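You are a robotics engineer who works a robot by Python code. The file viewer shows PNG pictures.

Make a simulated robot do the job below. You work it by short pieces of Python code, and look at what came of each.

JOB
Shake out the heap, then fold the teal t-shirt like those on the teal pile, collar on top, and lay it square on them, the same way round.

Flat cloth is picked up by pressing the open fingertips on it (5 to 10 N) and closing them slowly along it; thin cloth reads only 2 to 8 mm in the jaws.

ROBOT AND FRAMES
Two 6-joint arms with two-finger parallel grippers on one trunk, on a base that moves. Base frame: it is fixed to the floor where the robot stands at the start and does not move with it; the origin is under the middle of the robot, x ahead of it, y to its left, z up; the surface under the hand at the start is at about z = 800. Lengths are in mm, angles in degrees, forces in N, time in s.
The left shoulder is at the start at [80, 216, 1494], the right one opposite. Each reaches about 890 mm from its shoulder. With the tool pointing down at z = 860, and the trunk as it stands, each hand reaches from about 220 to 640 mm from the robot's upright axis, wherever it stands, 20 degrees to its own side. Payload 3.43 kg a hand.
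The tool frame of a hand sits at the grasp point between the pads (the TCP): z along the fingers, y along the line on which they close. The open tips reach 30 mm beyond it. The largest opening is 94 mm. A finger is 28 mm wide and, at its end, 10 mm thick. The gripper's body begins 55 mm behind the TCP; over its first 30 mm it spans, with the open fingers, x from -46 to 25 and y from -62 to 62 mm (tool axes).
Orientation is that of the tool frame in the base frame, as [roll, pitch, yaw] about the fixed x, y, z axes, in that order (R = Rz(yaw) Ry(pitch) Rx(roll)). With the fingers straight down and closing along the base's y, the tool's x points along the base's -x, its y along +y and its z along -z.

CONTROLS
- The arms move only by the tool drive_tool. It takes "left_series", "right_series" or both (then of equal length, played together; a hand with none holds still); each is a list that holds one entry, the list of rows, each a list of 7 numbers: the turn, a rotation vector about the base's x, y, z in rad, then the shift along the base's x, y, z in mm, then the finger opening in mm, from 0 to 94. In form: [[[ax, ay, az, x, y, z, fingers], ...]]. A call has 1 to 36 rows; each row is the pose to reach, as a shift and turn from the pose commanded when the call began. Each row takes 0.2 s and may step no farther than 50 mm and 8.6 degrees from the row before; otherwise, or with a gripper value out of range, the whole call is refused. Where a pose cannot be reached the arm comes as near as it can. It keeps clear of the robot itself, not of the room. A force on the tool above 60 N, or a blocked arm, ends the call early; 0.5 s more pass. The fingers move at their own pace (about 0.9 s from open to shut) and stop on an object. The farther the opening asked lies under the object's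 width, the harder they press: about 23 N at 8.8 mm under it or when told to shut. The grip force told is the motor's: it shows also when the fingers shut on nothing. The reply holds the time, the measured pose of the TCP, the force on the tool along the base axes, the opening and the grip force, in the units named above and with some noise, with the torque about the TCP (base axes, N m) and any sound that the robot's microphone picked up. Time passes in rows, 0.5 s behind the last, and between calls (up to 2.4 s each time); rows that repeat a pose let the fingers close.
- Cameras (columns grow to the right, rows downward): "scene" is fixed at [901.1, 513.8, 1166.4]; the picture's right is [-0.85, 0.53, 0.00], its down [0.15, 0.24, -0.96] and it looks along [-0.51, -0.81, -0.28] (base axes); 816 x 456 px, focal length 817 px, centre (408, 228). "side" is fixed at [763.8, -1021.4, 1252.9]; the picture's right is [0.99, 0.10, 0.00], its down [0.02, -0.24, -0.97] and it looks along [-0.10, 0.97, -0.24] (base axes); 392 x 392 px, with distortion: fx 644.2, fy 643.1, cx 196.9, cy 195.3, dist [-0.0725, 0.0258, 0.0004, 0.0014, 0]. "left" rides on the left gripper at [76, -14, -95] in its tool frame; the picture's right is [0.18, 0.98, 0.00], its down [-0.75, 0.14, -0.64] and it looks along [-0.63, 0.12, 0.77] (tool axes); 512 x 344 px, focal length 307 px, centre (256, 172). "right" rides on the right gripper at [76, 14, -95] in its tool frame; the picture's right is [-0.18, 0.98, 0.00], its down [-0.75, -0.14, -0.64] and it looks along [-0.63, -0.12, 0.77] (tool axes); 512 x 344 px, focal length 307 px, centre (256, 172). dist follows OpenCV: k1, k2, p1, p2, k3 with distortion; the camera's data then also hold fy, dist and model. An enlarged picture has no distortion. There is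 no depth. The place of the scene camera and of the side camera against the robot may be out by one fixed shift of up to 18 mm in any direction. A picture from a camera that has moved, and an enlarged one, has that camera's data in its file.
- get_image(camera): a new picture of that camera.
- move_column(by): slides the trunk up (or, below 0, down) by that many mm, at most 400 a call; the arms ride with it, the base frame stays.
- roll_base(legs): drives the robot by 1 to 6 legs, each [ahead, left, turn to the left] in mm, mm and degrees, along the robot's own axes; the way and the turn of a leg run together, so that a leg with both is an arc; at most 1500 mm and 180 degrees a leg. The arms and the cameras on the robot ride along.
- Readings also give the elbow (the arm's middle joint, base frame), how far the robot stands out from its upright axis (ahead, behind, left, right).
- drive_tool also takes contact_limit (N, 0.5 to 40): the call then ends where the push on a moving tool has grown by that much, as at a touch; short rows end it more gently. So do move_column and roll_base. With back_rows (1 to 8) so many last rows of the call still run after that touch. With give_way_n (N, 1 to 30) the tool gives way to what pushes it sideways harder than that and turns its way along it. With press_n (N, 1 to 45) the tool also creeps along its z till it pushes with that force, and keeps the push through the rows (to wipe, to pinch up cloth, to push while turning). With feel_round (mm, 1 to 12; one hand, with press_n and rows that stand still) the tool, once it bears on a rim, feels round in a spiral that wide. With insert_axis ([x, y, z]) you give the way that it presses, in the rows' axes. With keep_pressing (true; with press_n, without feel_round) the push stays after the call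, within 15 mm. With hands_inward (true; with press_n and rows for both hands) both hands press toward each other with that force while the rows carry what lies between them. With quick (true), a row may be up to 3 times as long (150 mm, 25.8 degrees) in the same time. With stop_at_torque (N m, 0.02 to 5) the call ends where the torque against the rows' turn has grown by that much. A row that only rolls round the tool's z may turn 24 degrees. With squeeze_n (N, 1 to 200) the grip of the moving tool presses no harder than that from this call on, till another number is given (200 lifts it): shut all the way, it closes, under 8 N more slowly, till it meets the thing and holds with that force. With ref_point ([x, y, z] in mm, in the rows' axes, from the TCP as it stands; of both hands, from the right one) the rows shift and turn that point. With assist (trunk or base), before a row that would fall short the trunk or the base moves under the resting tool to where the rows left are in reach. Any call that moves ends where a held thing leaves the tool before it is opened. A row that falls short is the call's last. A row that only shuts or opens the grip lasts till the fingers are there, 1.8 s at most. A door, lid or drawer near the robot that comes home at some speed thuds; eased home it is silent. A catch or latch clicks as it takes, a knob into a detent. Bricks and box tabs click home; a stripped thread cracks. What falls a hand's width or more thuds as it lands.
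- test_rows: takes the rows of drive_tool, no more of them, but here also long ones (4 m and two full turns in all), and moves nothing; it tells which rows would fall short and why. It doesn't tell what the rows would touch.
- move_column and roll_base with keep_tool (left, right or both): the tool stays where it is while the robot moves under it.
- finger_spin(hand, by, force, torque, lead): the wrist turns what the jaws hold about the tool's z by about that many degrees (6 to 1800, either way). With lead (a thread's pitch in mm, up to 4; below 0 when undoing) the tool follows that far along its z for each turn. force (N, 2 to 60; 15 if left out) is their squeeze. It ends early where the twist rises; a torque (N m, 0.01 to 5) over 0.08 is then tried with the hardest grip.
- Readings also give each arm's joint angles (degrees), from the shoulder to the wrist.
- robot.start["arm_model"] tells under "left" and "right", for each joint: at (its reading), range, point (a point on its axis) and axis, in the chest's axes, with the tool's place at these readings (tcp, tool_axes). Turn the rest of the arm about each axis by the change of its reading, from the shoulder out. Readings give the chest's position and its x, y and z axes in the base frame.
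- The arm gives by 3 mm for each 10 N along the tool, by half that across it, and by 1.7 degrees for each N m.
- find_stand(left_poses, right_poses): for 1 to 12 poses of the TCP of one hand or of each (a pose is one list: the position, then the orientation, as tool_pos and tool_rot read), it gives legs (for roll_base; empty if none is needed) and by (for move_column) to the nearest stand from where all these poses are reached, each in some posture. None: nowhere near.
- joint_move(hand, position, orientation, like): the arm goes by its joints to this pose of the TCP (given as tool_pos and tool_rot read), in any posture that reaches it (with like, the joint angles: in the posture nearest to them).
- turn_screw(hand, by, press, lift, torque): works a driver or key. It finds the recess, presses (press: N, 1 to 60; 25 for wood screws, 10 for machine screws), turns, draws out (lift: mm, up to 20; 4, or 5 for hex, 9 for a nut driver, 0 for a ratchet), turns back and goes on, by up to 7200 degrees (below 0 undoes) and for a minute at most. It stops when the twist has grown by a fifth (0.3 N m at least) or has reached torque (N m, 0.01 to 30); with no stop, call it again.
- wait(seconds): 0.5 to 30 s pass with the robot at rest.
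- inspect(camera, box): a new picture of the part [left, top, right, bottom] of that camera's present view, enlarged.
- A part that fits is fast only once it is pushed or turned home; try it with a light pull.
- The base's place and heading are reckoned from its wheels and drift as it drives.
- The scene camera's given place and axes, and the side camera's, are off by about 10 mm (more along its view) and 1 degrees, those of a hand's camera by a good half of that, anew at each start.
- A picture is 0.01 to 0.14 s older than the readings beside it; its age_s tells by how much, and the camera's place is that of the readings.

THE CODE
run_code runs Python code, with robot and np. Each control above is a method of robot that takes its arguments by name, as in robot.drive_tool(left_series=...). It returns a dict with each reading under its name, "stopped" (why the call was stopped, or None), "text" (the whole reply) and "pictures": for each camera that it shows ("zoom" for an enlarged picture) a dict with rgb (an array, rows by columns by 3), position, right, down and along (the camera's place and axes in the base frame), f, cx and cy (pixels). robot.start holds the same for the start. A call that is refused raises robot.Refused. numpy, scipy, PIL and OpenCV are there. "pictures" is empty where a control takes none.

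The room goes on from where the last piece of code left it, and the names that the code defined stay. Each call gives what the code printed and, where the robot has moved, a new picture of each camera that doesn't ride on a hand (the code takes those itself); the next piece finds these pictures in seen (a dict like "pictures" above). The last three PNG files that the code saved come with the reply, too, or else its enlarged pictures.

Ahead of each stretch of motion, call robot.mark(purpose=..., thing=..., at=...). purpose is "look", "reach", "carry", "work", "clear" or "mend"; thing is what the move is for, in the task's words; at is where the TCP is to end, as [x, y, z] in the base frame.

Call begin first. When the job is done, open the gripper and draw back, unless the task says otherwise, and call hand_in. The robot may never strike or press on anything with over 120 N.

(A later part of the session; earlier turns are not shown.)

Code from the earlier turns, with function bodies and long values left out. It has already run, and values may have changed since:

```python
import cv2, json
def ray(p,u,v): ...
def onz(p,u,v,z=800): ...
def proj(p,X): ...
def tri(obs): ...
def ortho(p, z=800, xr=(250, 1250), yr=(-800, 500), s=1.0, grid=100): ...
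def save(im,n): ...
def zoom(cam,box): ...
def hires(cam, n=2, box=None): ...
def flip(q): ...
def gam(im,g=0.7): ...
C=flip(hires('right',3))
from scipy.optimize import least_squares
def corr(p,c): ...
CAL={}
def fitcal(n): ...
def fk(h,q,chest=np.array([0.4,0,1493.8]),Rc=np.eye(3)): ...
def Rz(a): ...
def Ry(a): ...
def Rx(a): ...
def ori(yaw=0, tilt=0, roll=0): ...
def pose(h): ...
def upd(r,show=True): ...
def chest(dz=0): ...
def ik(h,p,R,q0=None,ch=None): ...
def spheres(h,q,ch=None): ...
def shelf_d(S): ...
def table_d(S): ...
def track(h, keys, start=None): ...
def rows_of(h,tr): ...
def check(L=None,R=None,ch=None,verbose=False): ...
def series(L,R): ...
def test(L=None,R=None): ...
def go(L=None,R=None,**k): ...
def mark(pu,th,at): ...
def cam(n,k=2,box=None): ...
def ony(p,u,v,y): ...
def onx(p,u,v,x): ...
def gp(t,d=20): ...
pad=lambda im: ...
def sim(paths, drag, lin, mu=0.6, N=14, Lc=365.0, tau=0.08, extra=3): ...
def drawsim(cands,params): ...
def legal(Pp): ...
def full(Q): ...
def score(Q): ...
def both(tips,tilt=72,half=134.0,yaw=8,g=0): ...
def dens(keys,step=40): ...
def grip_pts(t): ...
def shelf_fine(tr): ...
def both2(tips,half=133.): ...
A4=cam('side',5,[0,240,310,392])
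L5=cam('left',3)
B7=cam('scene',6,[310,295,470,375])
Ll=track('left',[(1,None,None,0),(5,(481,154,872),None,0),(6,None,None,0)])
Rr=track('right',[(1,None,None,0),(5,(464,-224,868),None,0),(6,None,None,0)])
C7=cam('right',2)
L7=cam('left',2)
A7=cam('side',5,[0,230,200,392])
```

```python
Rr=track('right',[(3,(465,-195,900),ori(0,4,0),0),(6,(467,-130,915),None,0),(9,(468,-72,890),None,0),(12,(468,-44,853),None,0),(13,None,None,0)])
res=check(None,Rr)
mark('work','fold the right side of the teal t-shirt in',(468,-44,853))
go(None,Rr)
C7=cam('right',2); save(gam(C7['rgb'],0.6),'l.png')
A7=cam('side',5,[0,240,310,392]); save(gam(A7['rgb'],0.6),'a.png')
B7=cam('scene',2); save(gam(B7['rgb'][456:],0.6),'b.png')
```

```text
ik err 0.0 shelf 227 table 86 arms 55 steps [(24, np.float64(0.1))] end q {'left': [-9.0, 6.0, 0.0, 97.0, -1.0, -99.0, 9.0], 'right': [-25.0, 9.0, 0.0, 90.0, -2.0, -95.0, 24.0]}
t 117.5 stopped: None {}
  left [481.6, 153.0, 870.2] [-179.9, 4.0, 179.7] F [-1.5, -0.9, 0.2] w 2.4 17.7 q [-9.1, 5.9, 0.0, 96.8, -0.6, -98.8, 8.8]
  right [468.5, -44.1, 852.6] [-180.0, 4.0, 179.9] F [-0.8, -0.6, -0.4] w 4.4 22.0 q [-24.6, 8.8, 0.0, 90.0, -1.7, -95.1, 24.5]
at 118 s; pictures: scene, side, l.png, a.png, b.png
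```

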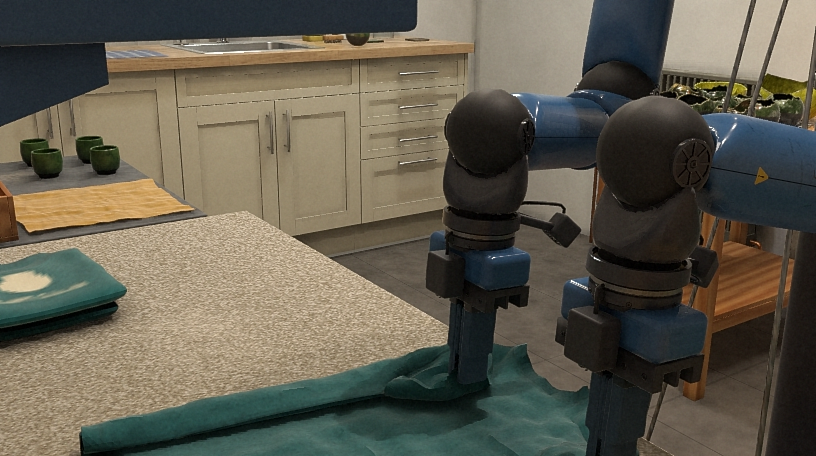

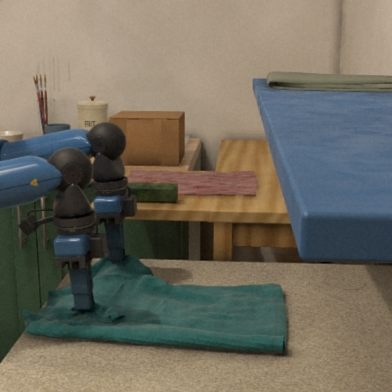

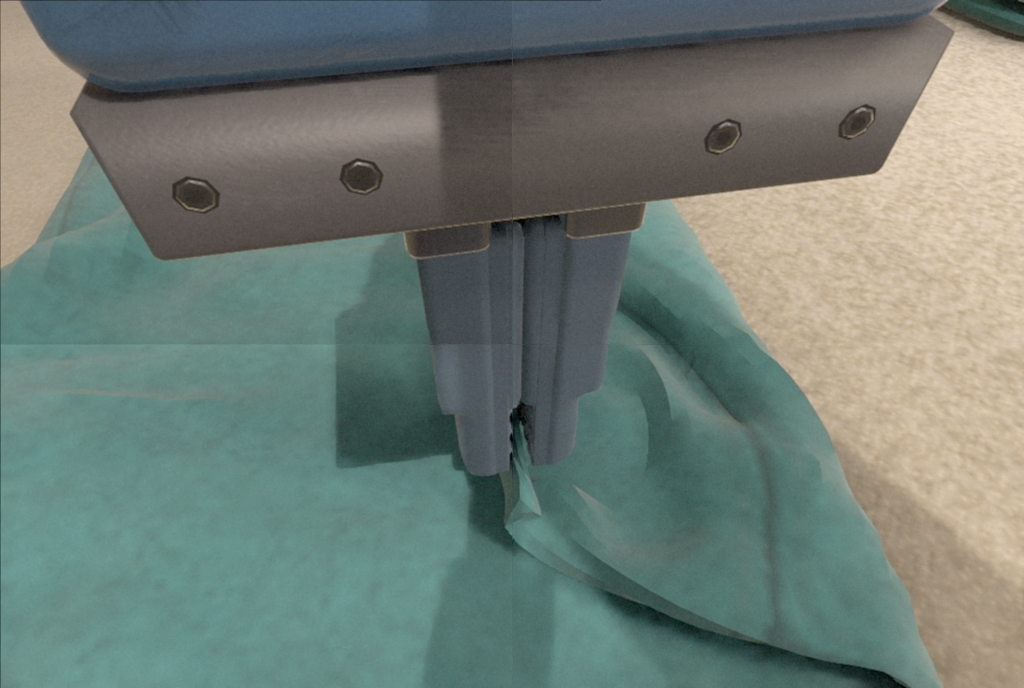

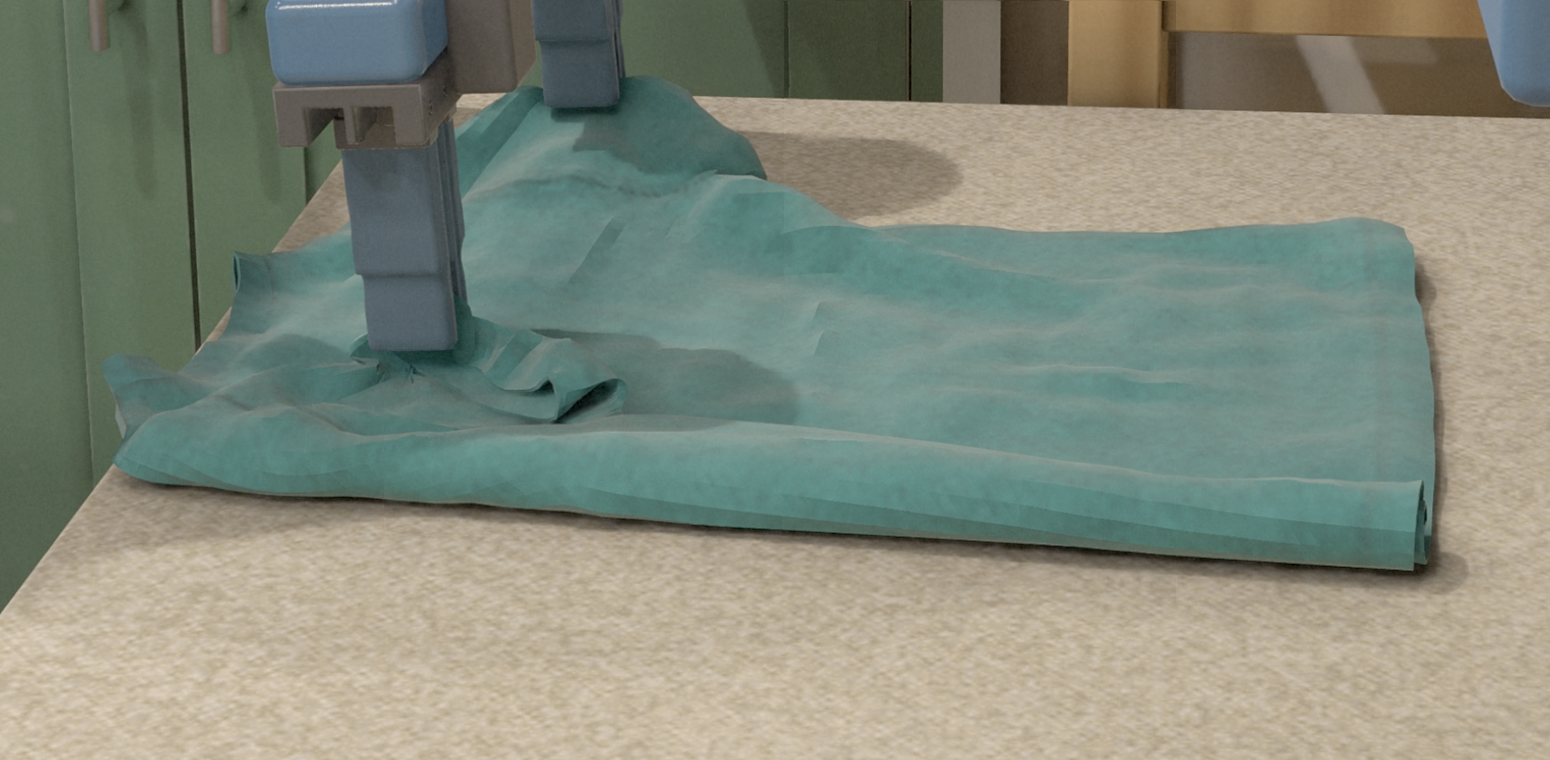

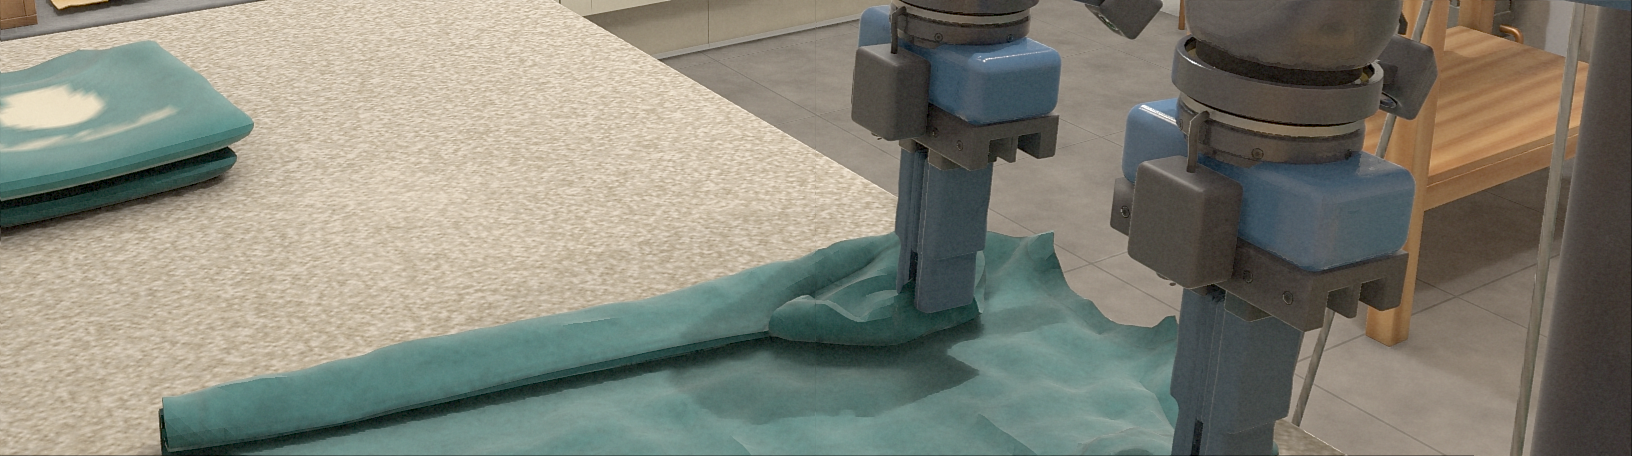

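```python
print([onz(A7,u,v,801.5).round() for u,v in [(170,484),(300,495),(500,503),(750,526),(1000,543),(1413,568)]])
print([onz(C7,u,v,809).round() for u,v in [(940,688),(890,565),(830,440),(750,330),(675,203)]])
print('hem flap',tri([(B7,163,398+456),(A7,1416,510)]),tri([(B7,168,449+456),(A7,1421,481)]))
save(np.hstack([gam(ortho(C7,810,(350,850),(-250,50),2,50),0.6),gam(ortho(A7,806,(350,850),(-250,200),2,50),0.6)]),'o.png')
```

```text
[array([ 406., -116.,  802.]), array([ 450., -120.,  802.]), array([ 514., -119.,  802.]), array([ 594., -127.,  802.]), array([ 672., -130.,  802.]), array([ 796., -135.,  802.])]
[array([ 404., -117.,  809.]), array([ 428., -122.,  809.]), array([ 461., -127.,  809.]), array([ 503., -125.,  809.]), array([ 573., -128.,  809.])]
hem flap (array([ 797.53522771, -138.64979445,  822.26074925]), [1.0, 1.0]) (array([ 801.20119689, -106.99100792,  816.50580093]), [2.0, 2.0])
at 118 s; pictures: o.png
```

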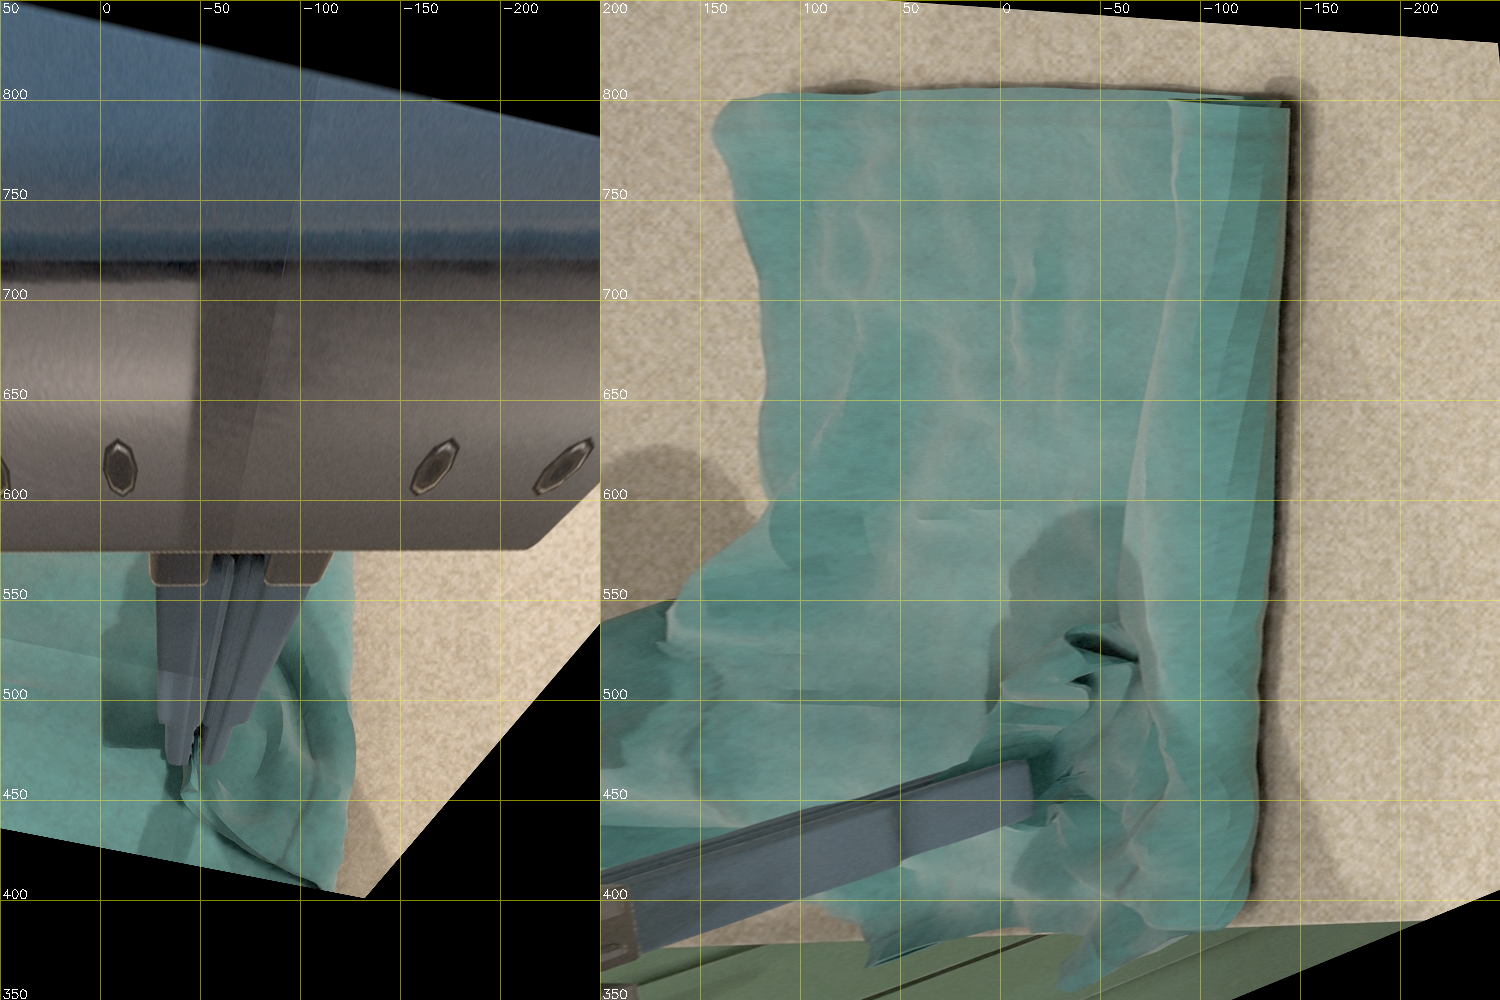

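```python
Rr=track('right',[(2,(460,-38,852),ori(0,4,0),0),(5,(460,-38,854),None,30),(6,None,None,30),(9,(458,-48,900),None,34),(15,(450,-200,925),None,50),(24,None,None,50)])
Ll=track('left',[(10,None,None,0),(13,(480,125,903),ori(0,4,0),0),(16,(478,62,918),None,0),(19,(476,8,896),None,0),(23,(474,-19,859),None,0),(24,None,None,0)])
res=check(Ll,Rr)
mark('work','fold the left side of the teal t-shirt in',(474,-19,859))
go(Ll,Rr)
L7=cam('left',2); C7=cam('right',2); save(gam(np.vstack([L7['rgb'],C7['rgb']]),0.6),'l.png')
A7=cam('side',5,[0,240,310,392]); save(gam(A7['rgb'],0.6),'a.png')
B7=cam('scene',2); save(gam(B7['rgb'][456:],0.6),'b.png')
```

```text
ik err 0.0 shelf 222 table 85 arms 50 steps [(24, np.float64(0.1)), (36, np.float64(0.1))] end q {'left': [-32.0, 15.0, 0.0, 83.0, -2.0, -95.0, 31.0], 'right': [-3.0, 2.0, 0.0, 111.0, -0.0, -109.0, 2.0]}
t 128.1 stopped: None {}
  left [474.2, -19.1, 858.8] [179.8, 3.9, 180.0] F [-0.9, 1.2, 1.7] w 2.4 18.1 q [-31.8, 14.7, 0.0, 83.2, -2.2, -94.7, 31.6]
  right [449.4, -199.8, 925.0] [-179.8, 4.3, -180.0] F [-0.2, -0.5, 0.1] w 50.4 0.0 q [-2.7, 1.8, 0.0, 111.8, -0.4, -109.2, 2.5]
at 128 s; pictures: scene, side, l.png, a.png, b.png
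```

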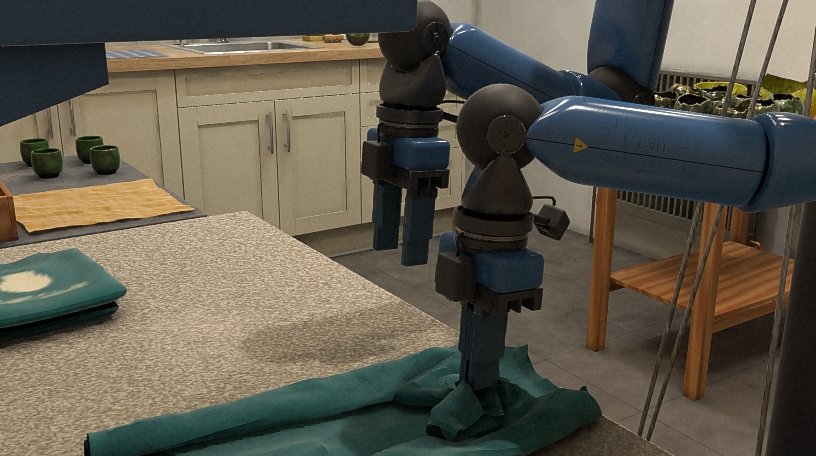

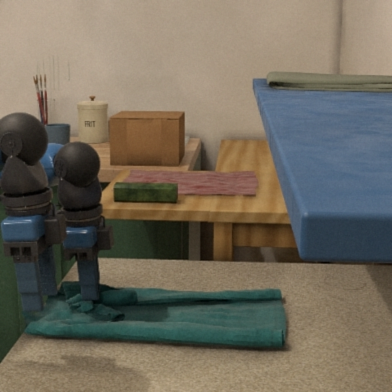

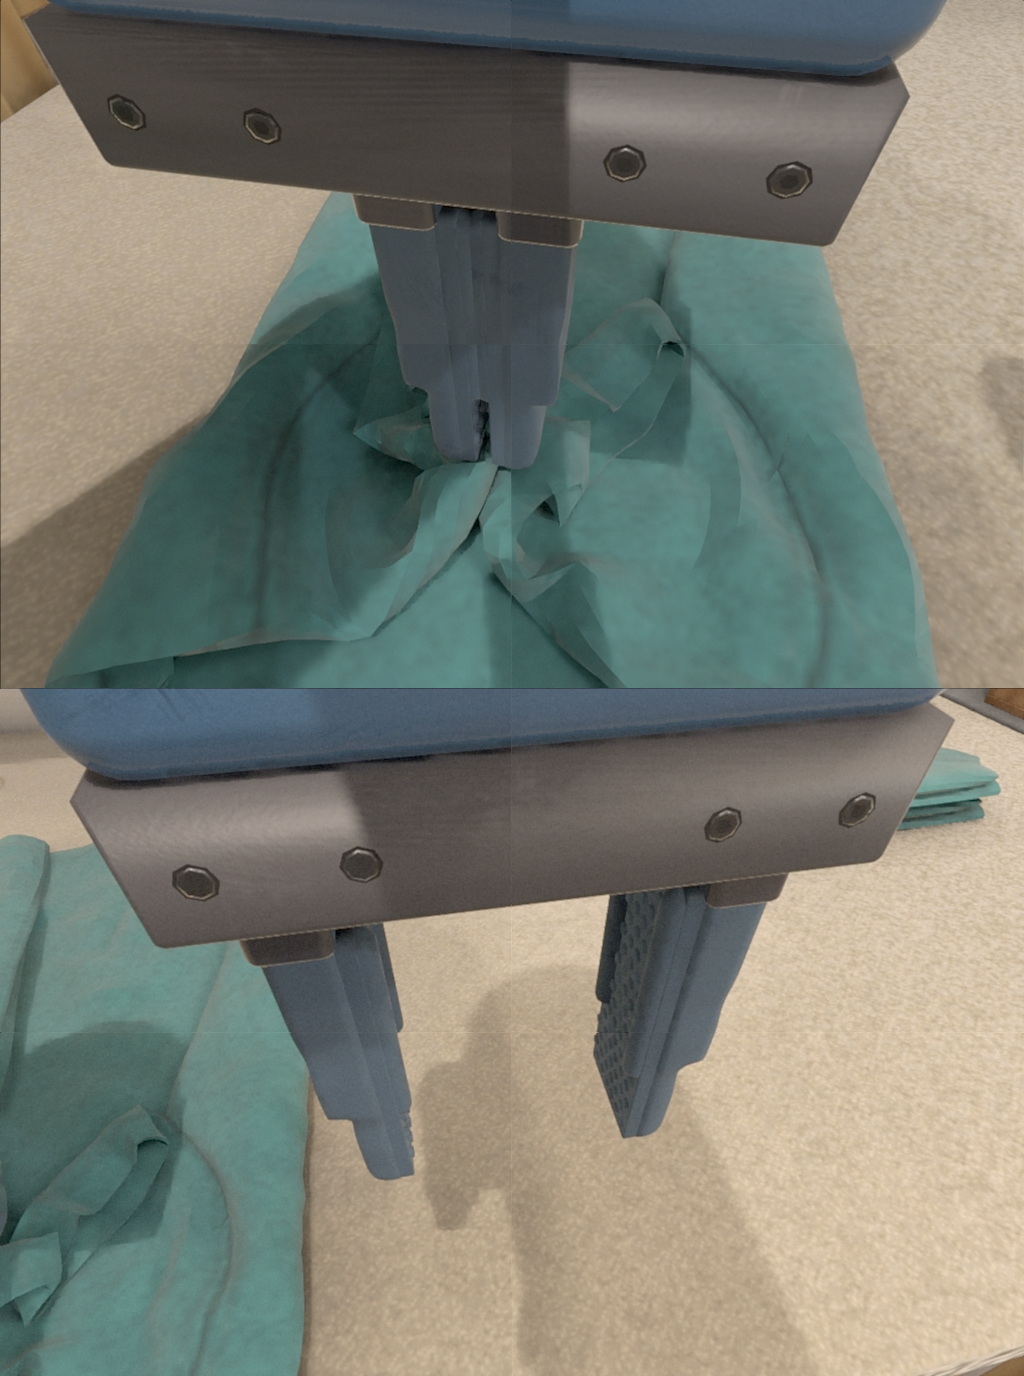

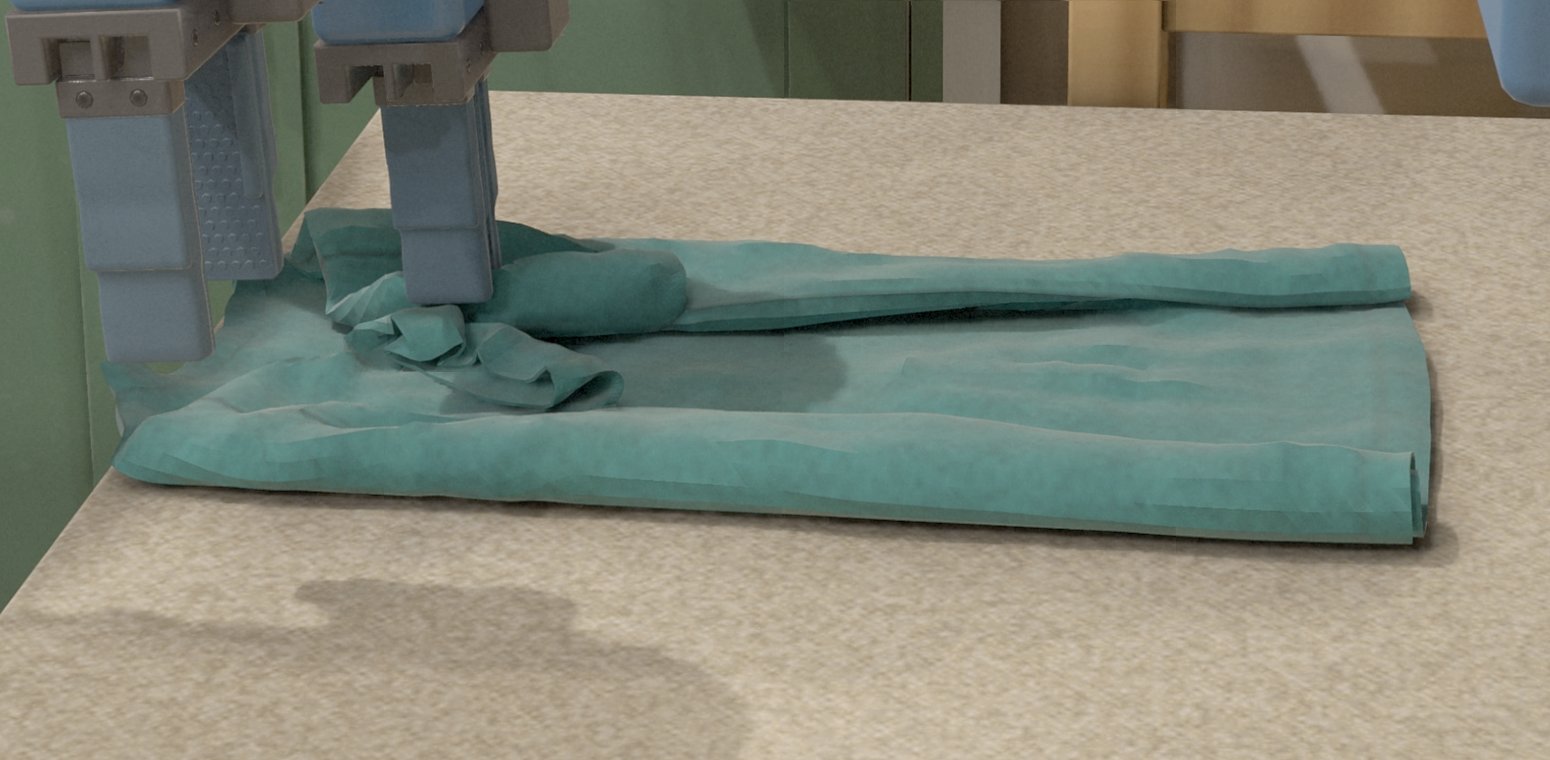

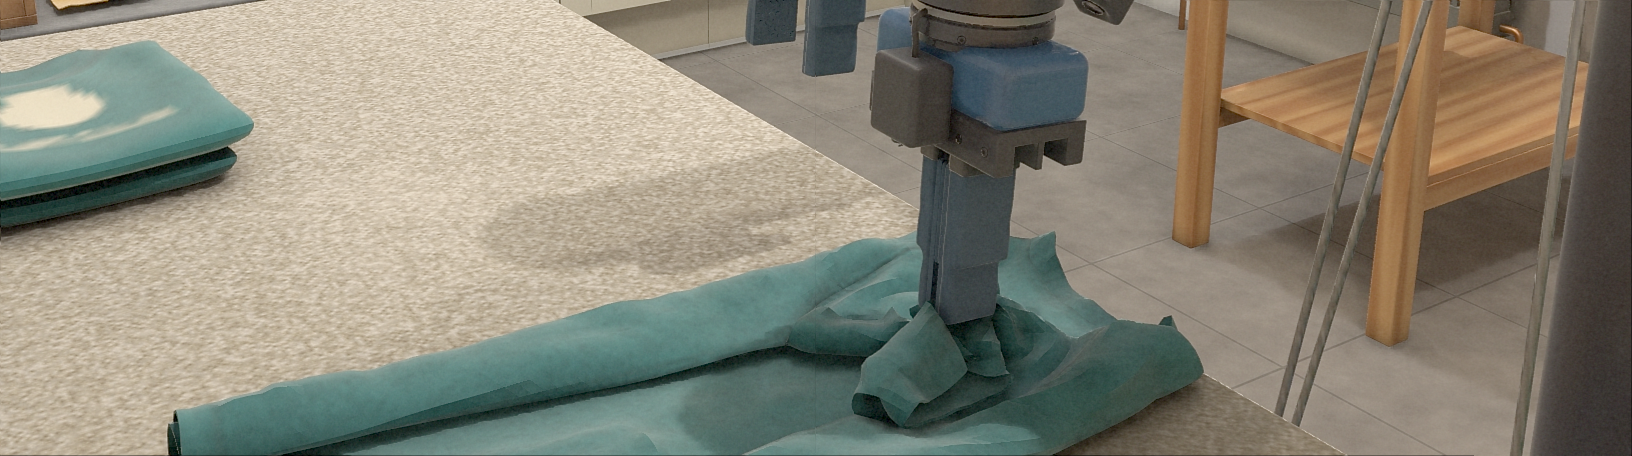

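```python
print('right',[onz(A7,u,v,801.5).round() for u,v in [(170,484),(300,493),(500,501),(750,513),(1000,527),(1413,544)]])
print('right L7',[onz(L7,u,v,810).round() for u,v in [(937,688),(905,520),(865,400),(820,245)]])
print('left L7',[onz(L7,u,v,812).round() for u,v in [(45,688),(145,490),(225,395),(290,270),(333,195)]])
print('left side',[onz(A7,u,v,820).round() for u,v in [(640,238),(800,243),(1000,260),(1200,250),(1400,246)]],onz(A7,1410,300,806))
print('hem L flap edge',tri([(C7,48,843-688),(A7,1408,297)]))
save(np.hstack([gam(ortho(L7,812,(350,850),(-200,120),2,50),0.6),gam(ortho(C7,812,(350,850),(-200,120),2,50),0.6)]),'o.png')
```

```text
right [array([ 406., -116.,  802.]), array([ 449., -118.,  802.]), array([ 513., -117.,  802.]), array([ 593., -118.,  802.]), array([ 671., -120.,  802.]), array([ 797., -119.,  802.])]
right L7 [array([ 443., -113.,  810.]), array([ 481., -116.,  810.]), array([ 519., -114.,  810.]), array([ 593., -113.,  810.])]
left L7 [array([409.,  62., 812.]), array([453.,  69., 812.]), array([484.,  65., 812.]), array([539.,  70., 812.]), array([586.,  73., 812.])]
left side [array([522.,  60., 820.]), array([580.,  61., 820.]), array([654.,  52., 820.]), array([725.,  69., 820.]), array([797.,  80., 820.])] [800.98041374  63.30272561 806.        ]
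hem L flap edge (array([799.5952724 ,  54.93595344, 809.04678463]), [1.4, 1.4])
at 128 s; pictures: o.png
```

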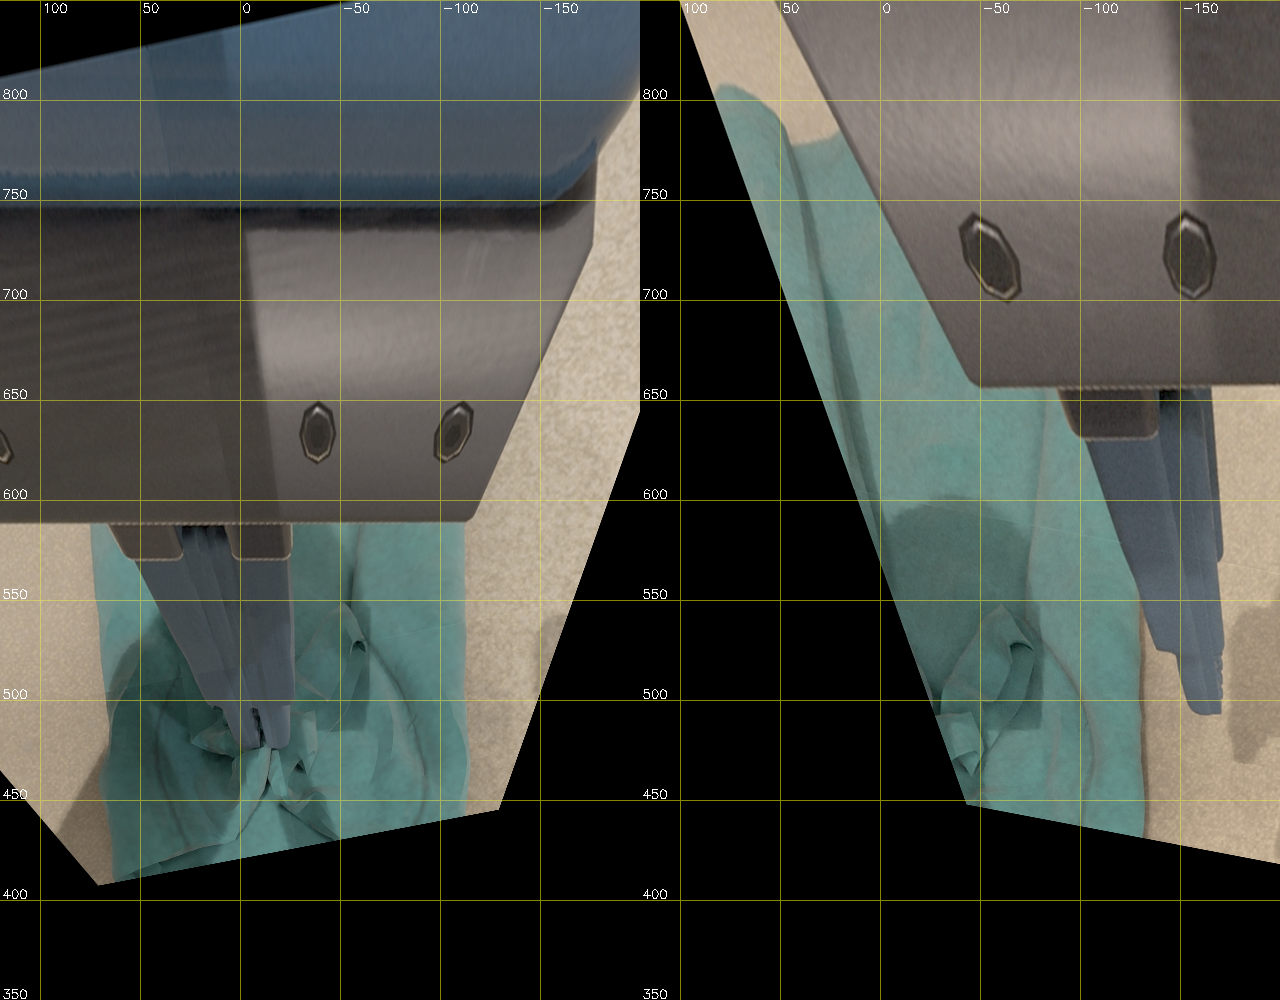

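```python
Ll=track('left',[(3,(461,-26,859),ori(0,4,0),0),(5,None,None,0)])
mark('work','fold the left side of the teal t-shirt in',(461,-26,859))
go(Ll,None)
# fit the hand cameras' small mounting errors to the open fingertips
def tool_of(p,h):
    off={'left':(76,-14,-95),'right':(76,14,-95)}[h]
    ax={'left':([0.1841,0.9829,0],[-0.7548,0.1414,-0.6405],[-0.6297,0.118,0.7679]),'right':([-0.1841,0.9829,0],[-0.7548,-0.1414,-0.6405],[-0.6297,-0.118,0.7679])}[h]
    q=dict(p); q['position']=np.array(off,float); q['right']=-np.array(ax[0]); q['down']=-np.array(ax[1]); q['along']=np.array(ax[2]); return q
HO={'left':(L5,[((14,47,30),(447,647)),((-14,47,30),(505,527)),((14,-47,30),(1027,741)),((-14,-47,30),(1025,600))]),
    'right':(C,[((14,47,30),(482,753)),((-14,47,30),(483,605)),((14,-47,30),(1060,653)),((-14,-47,30),(1003,532))])}
HC={}
for h,(p,ob) in HO.items():
    q=tool_of(p,h); print(h,[(proj(q,np.array(X,float))-uv).round() for X,uv in ob])
    f=lambda c:np.concatenate([(proj(corr(q,c),np.array(X,float))-uv)/4 for X,uv in ob]+[c[:3]/5,c[3:]/0.008])
    s=least_squares(f,np.zeros(6),x_scale=[5,5,5,.01,.01,.01]); HC[h]=s.x; print(s.x.round(4),(s.fun[:8]*4).round(1))
def hcorr(p,h,R): return corr(p,np.r_[R@HC[h][:3],R@HC[h][3:]])
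def cam(n,k=2,box=None):
    q=hires(n,k,box)
    return corr(q,CAL[n]) if n in CAL else hcorr(flip(q),n,pose(n)[1])
L7=cam('left',2); C7=cam('right',2)
A7=cam('side',5,[0,240,310,392]); save(gam(A7['rgb'],0.6),'a.png')
save(np.hstack([gam(ortho(L7,812,(350,850),(-200,120),2,50),0.6),gam(ortho(C7,812,(350,850),(-200,120),2,50),0.6),gam(ortho(A7,812,(350,850),(-200,120),2,50),0.6)]),'o.png')
```

```text
t 129.2 stopped: None {}
  left [461.0, -25.4, 858.9] [179.8, 3.9, 180.0] F [0.3, 1.3, 1.0] w 2.4 17.5 q [-33.4, 13.4, 0.0, 85.0, -2.3, -95.3, 33.2]
  right [449.5, -199.8, 925.0] [-179.8, 4.3, -180.0] F [-0.3, -0.5, 0.1] w 50.4 0.0 q [-2.7, 1.8, 0.0, 111.8, -0.4, -109.2, 2.5]
left [array([ 6., 27.]), array([12.,  8.]), array([48., 40.]), array([45., 19.])]
[ 7.4583e+00 -5.4118e+00 -5.6666e+00 -3.0000e-04 -1.6000e-03  4.9000e-03] [-0.8  3.5  1.9 -5.5 -1.3  4.3  1.  -3. ]
right [array([-23.,  28.]), array([-19.,  14.]), array([21., 21.]), array([14.,  3.])]
[ 7.2958e+00  1.5199e+00 -6.7886e+00  1.0000e-03 -5.0000e-04 -4.0000e-04] [-0.7  0.9  0.2 -0.2  0.9  3.6 -0.5 -4.6]
at 129 s; pictures: scene, side, a.png, o.png
```

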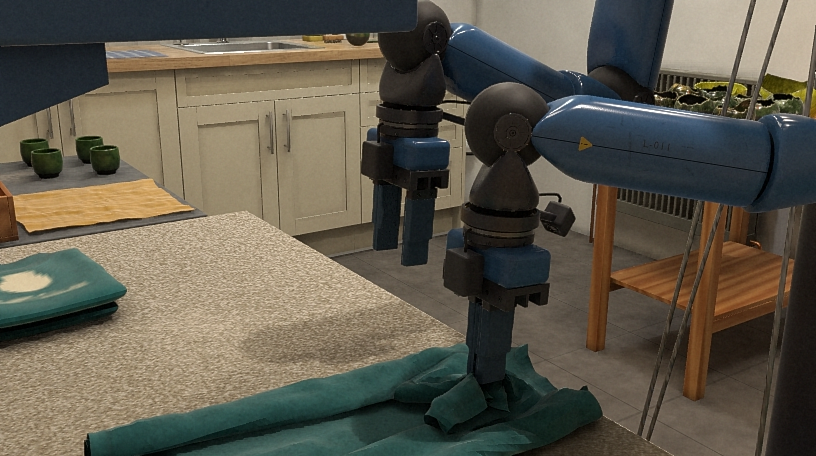

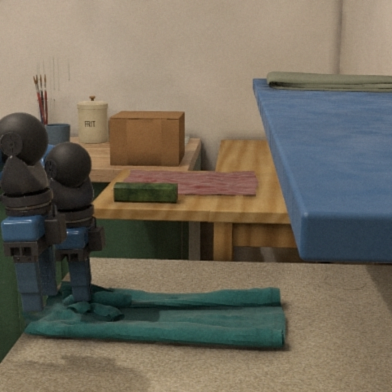

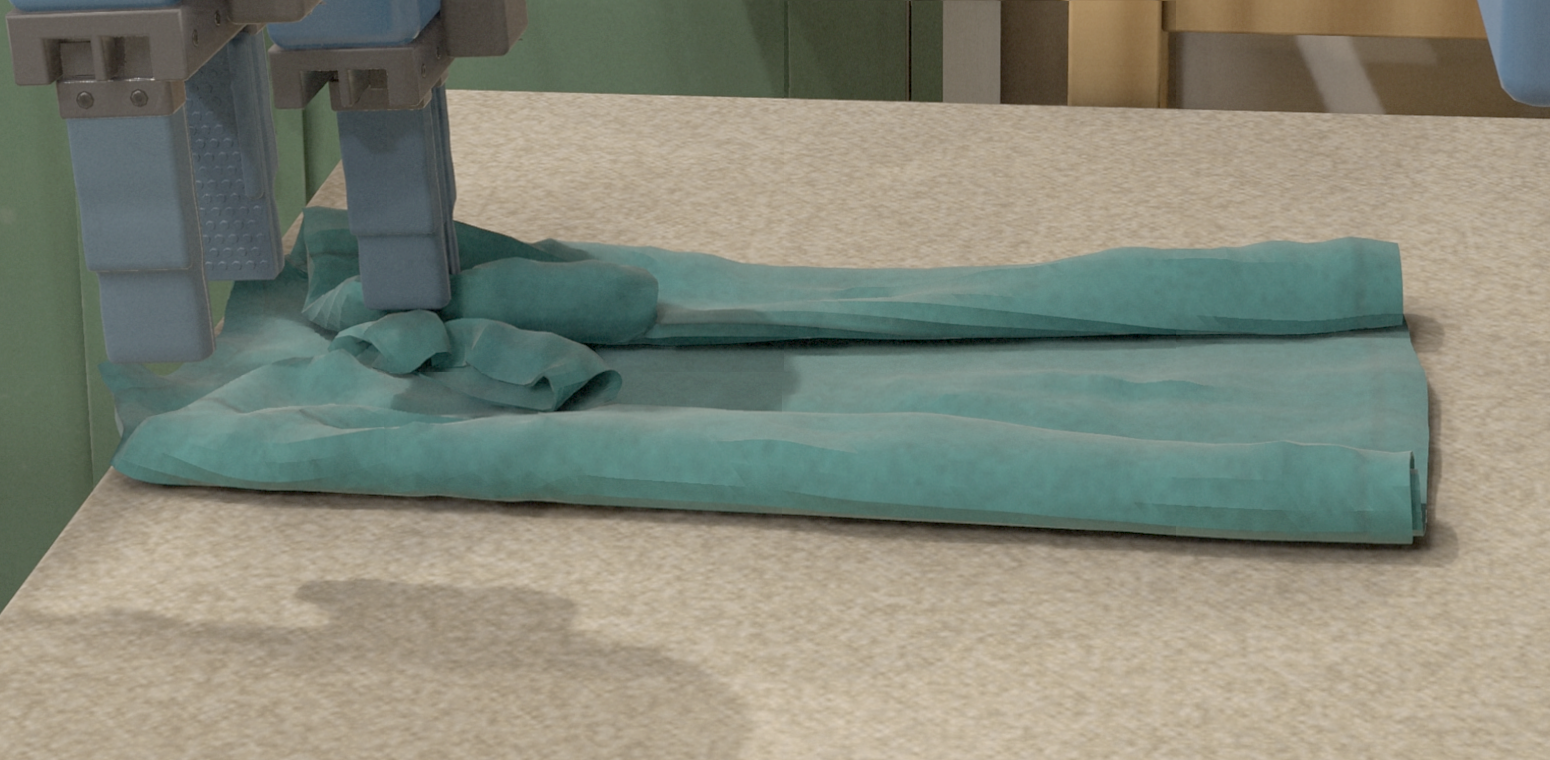

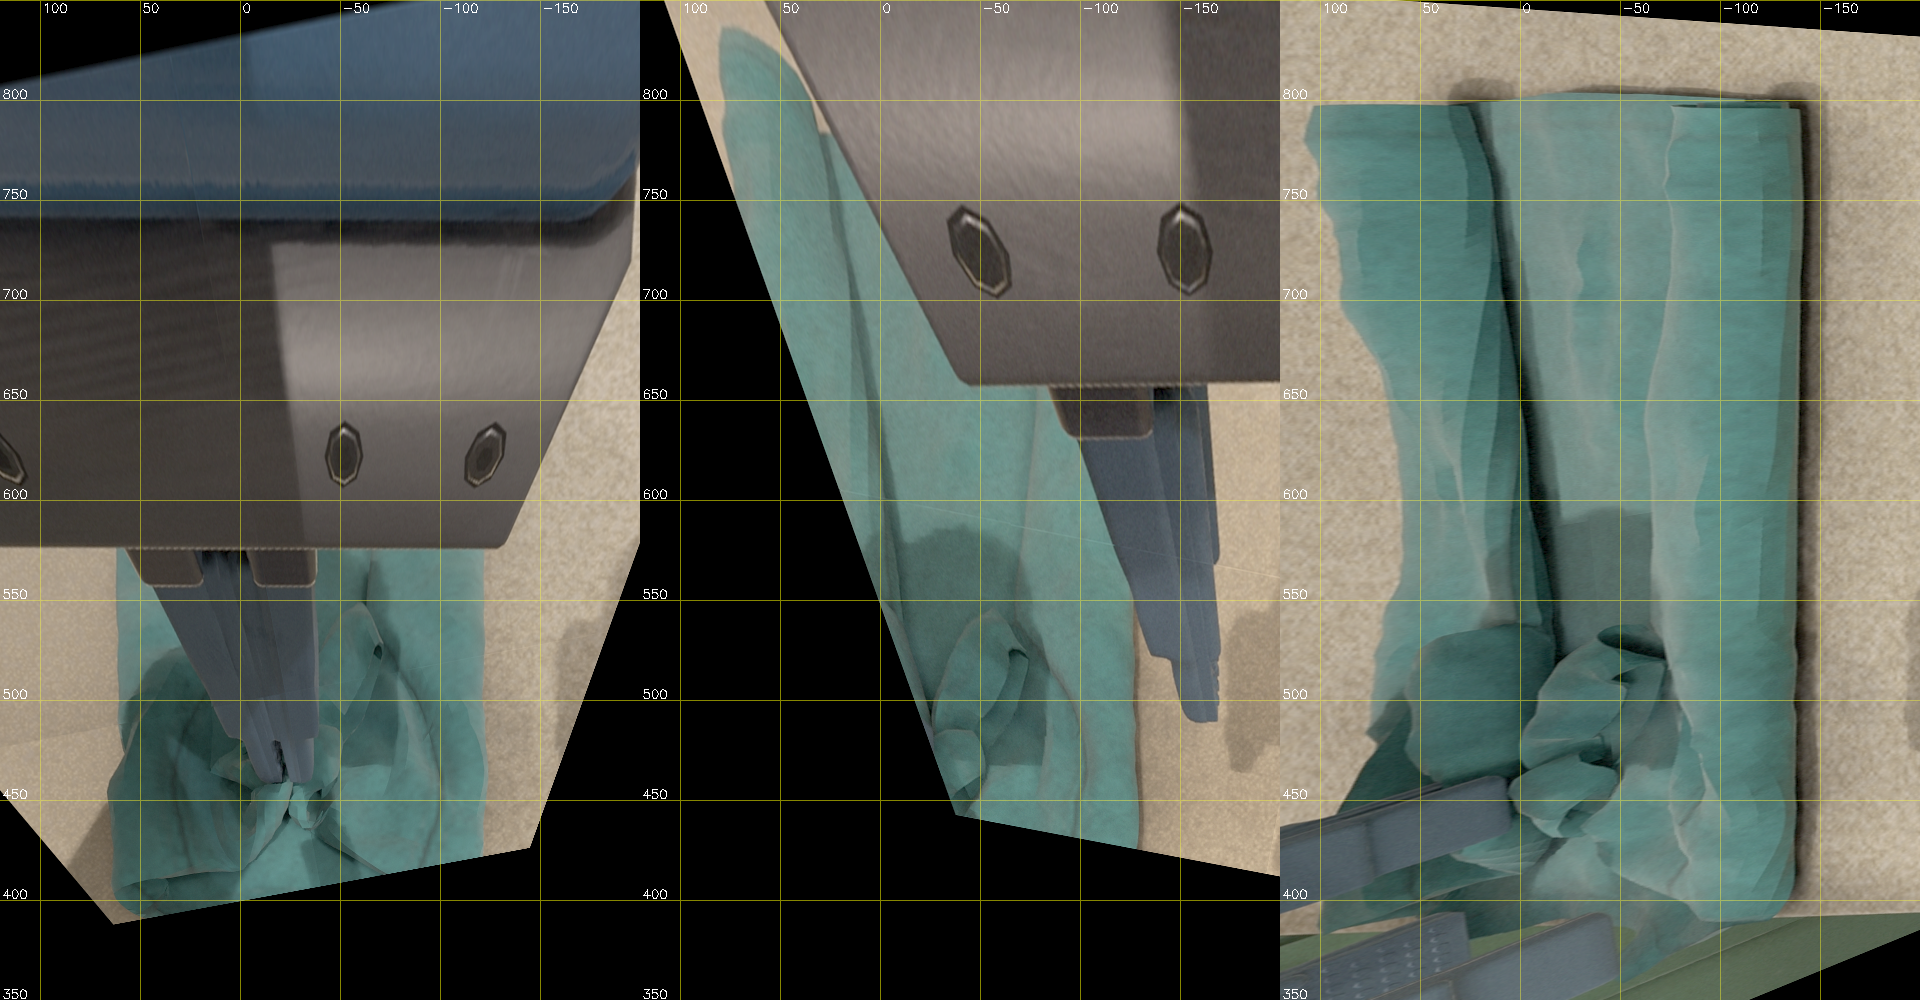

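```python
for h in HC: HC[h][[0,2]]=0
Ll=track('left',[(3,(461,-26,861),ori(0,4,0),28),(4,None,None,28),(7,(459,-15,905),None,34),(19,(415,45,925),ori(-8,12,-82),56)])
Rr=track('right',[(7,None,None,50),(19,(415,-110,925),ori(8,12,82),56)])
res=check(Ll,Rr); t=robot.test_rows(**series(Ll,Rr))['text']; print(t)
if 'every row' in t:
    mark('reach','shoulders of the teal t-shirt',(415,45,925))
    go(Ll,Rr)
    L8=cam('left',3); C8=cam('right',3)
    A8=cam('side',5,[0,240,310,392]); save(gam(A8['rgb'],0.6),'a.png')
    B8=cam('scene',4,[360,320,640,456]); save(gam(B8['rgb'],0.6),'b.png')
    save(np.hstack([gam(ortho(L8,815,(340,640),(-170,110),3,20),0.6),gam(ortho(C8,815,(340,640),(-170,110),3,20),0.6)]),'o.png')
```

```text
ik err 0.0 shelf 247 table 93 arms 41 steps [(21, np.float64(7.5)), (13, np.float64(7.5))] end q {'left': [-29.0, -1.0, 0.0, 114.0, -4.0, -102.0, -62.0], 'right': [-19.0, -5.0, 0.0, 119.0, -2.0, -102.0, -72.0]}
every row is in reach
t 133.7 stopped: None {}
  left [415.3, 44.3, 925.0] [168.5, 1.8, 89.8] F [-0.1, 0.4, 0.5] w 56.4 0.0 q [-29.3, -1.0, 0.0, 114.3, -4.1, -102.2, -62.1]
  right [415.6, -109.8, 925.6] [-168.3, 1.4, -89.6] F [-0.3, 0.1, -0.2] w 56.4 0.1 q [-19.0, -5.1, 0.0, 118.7, -2.5, -102.0, -72.0]
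at 134 s; pictures: scene, side, a.png, b.png, o.png
```

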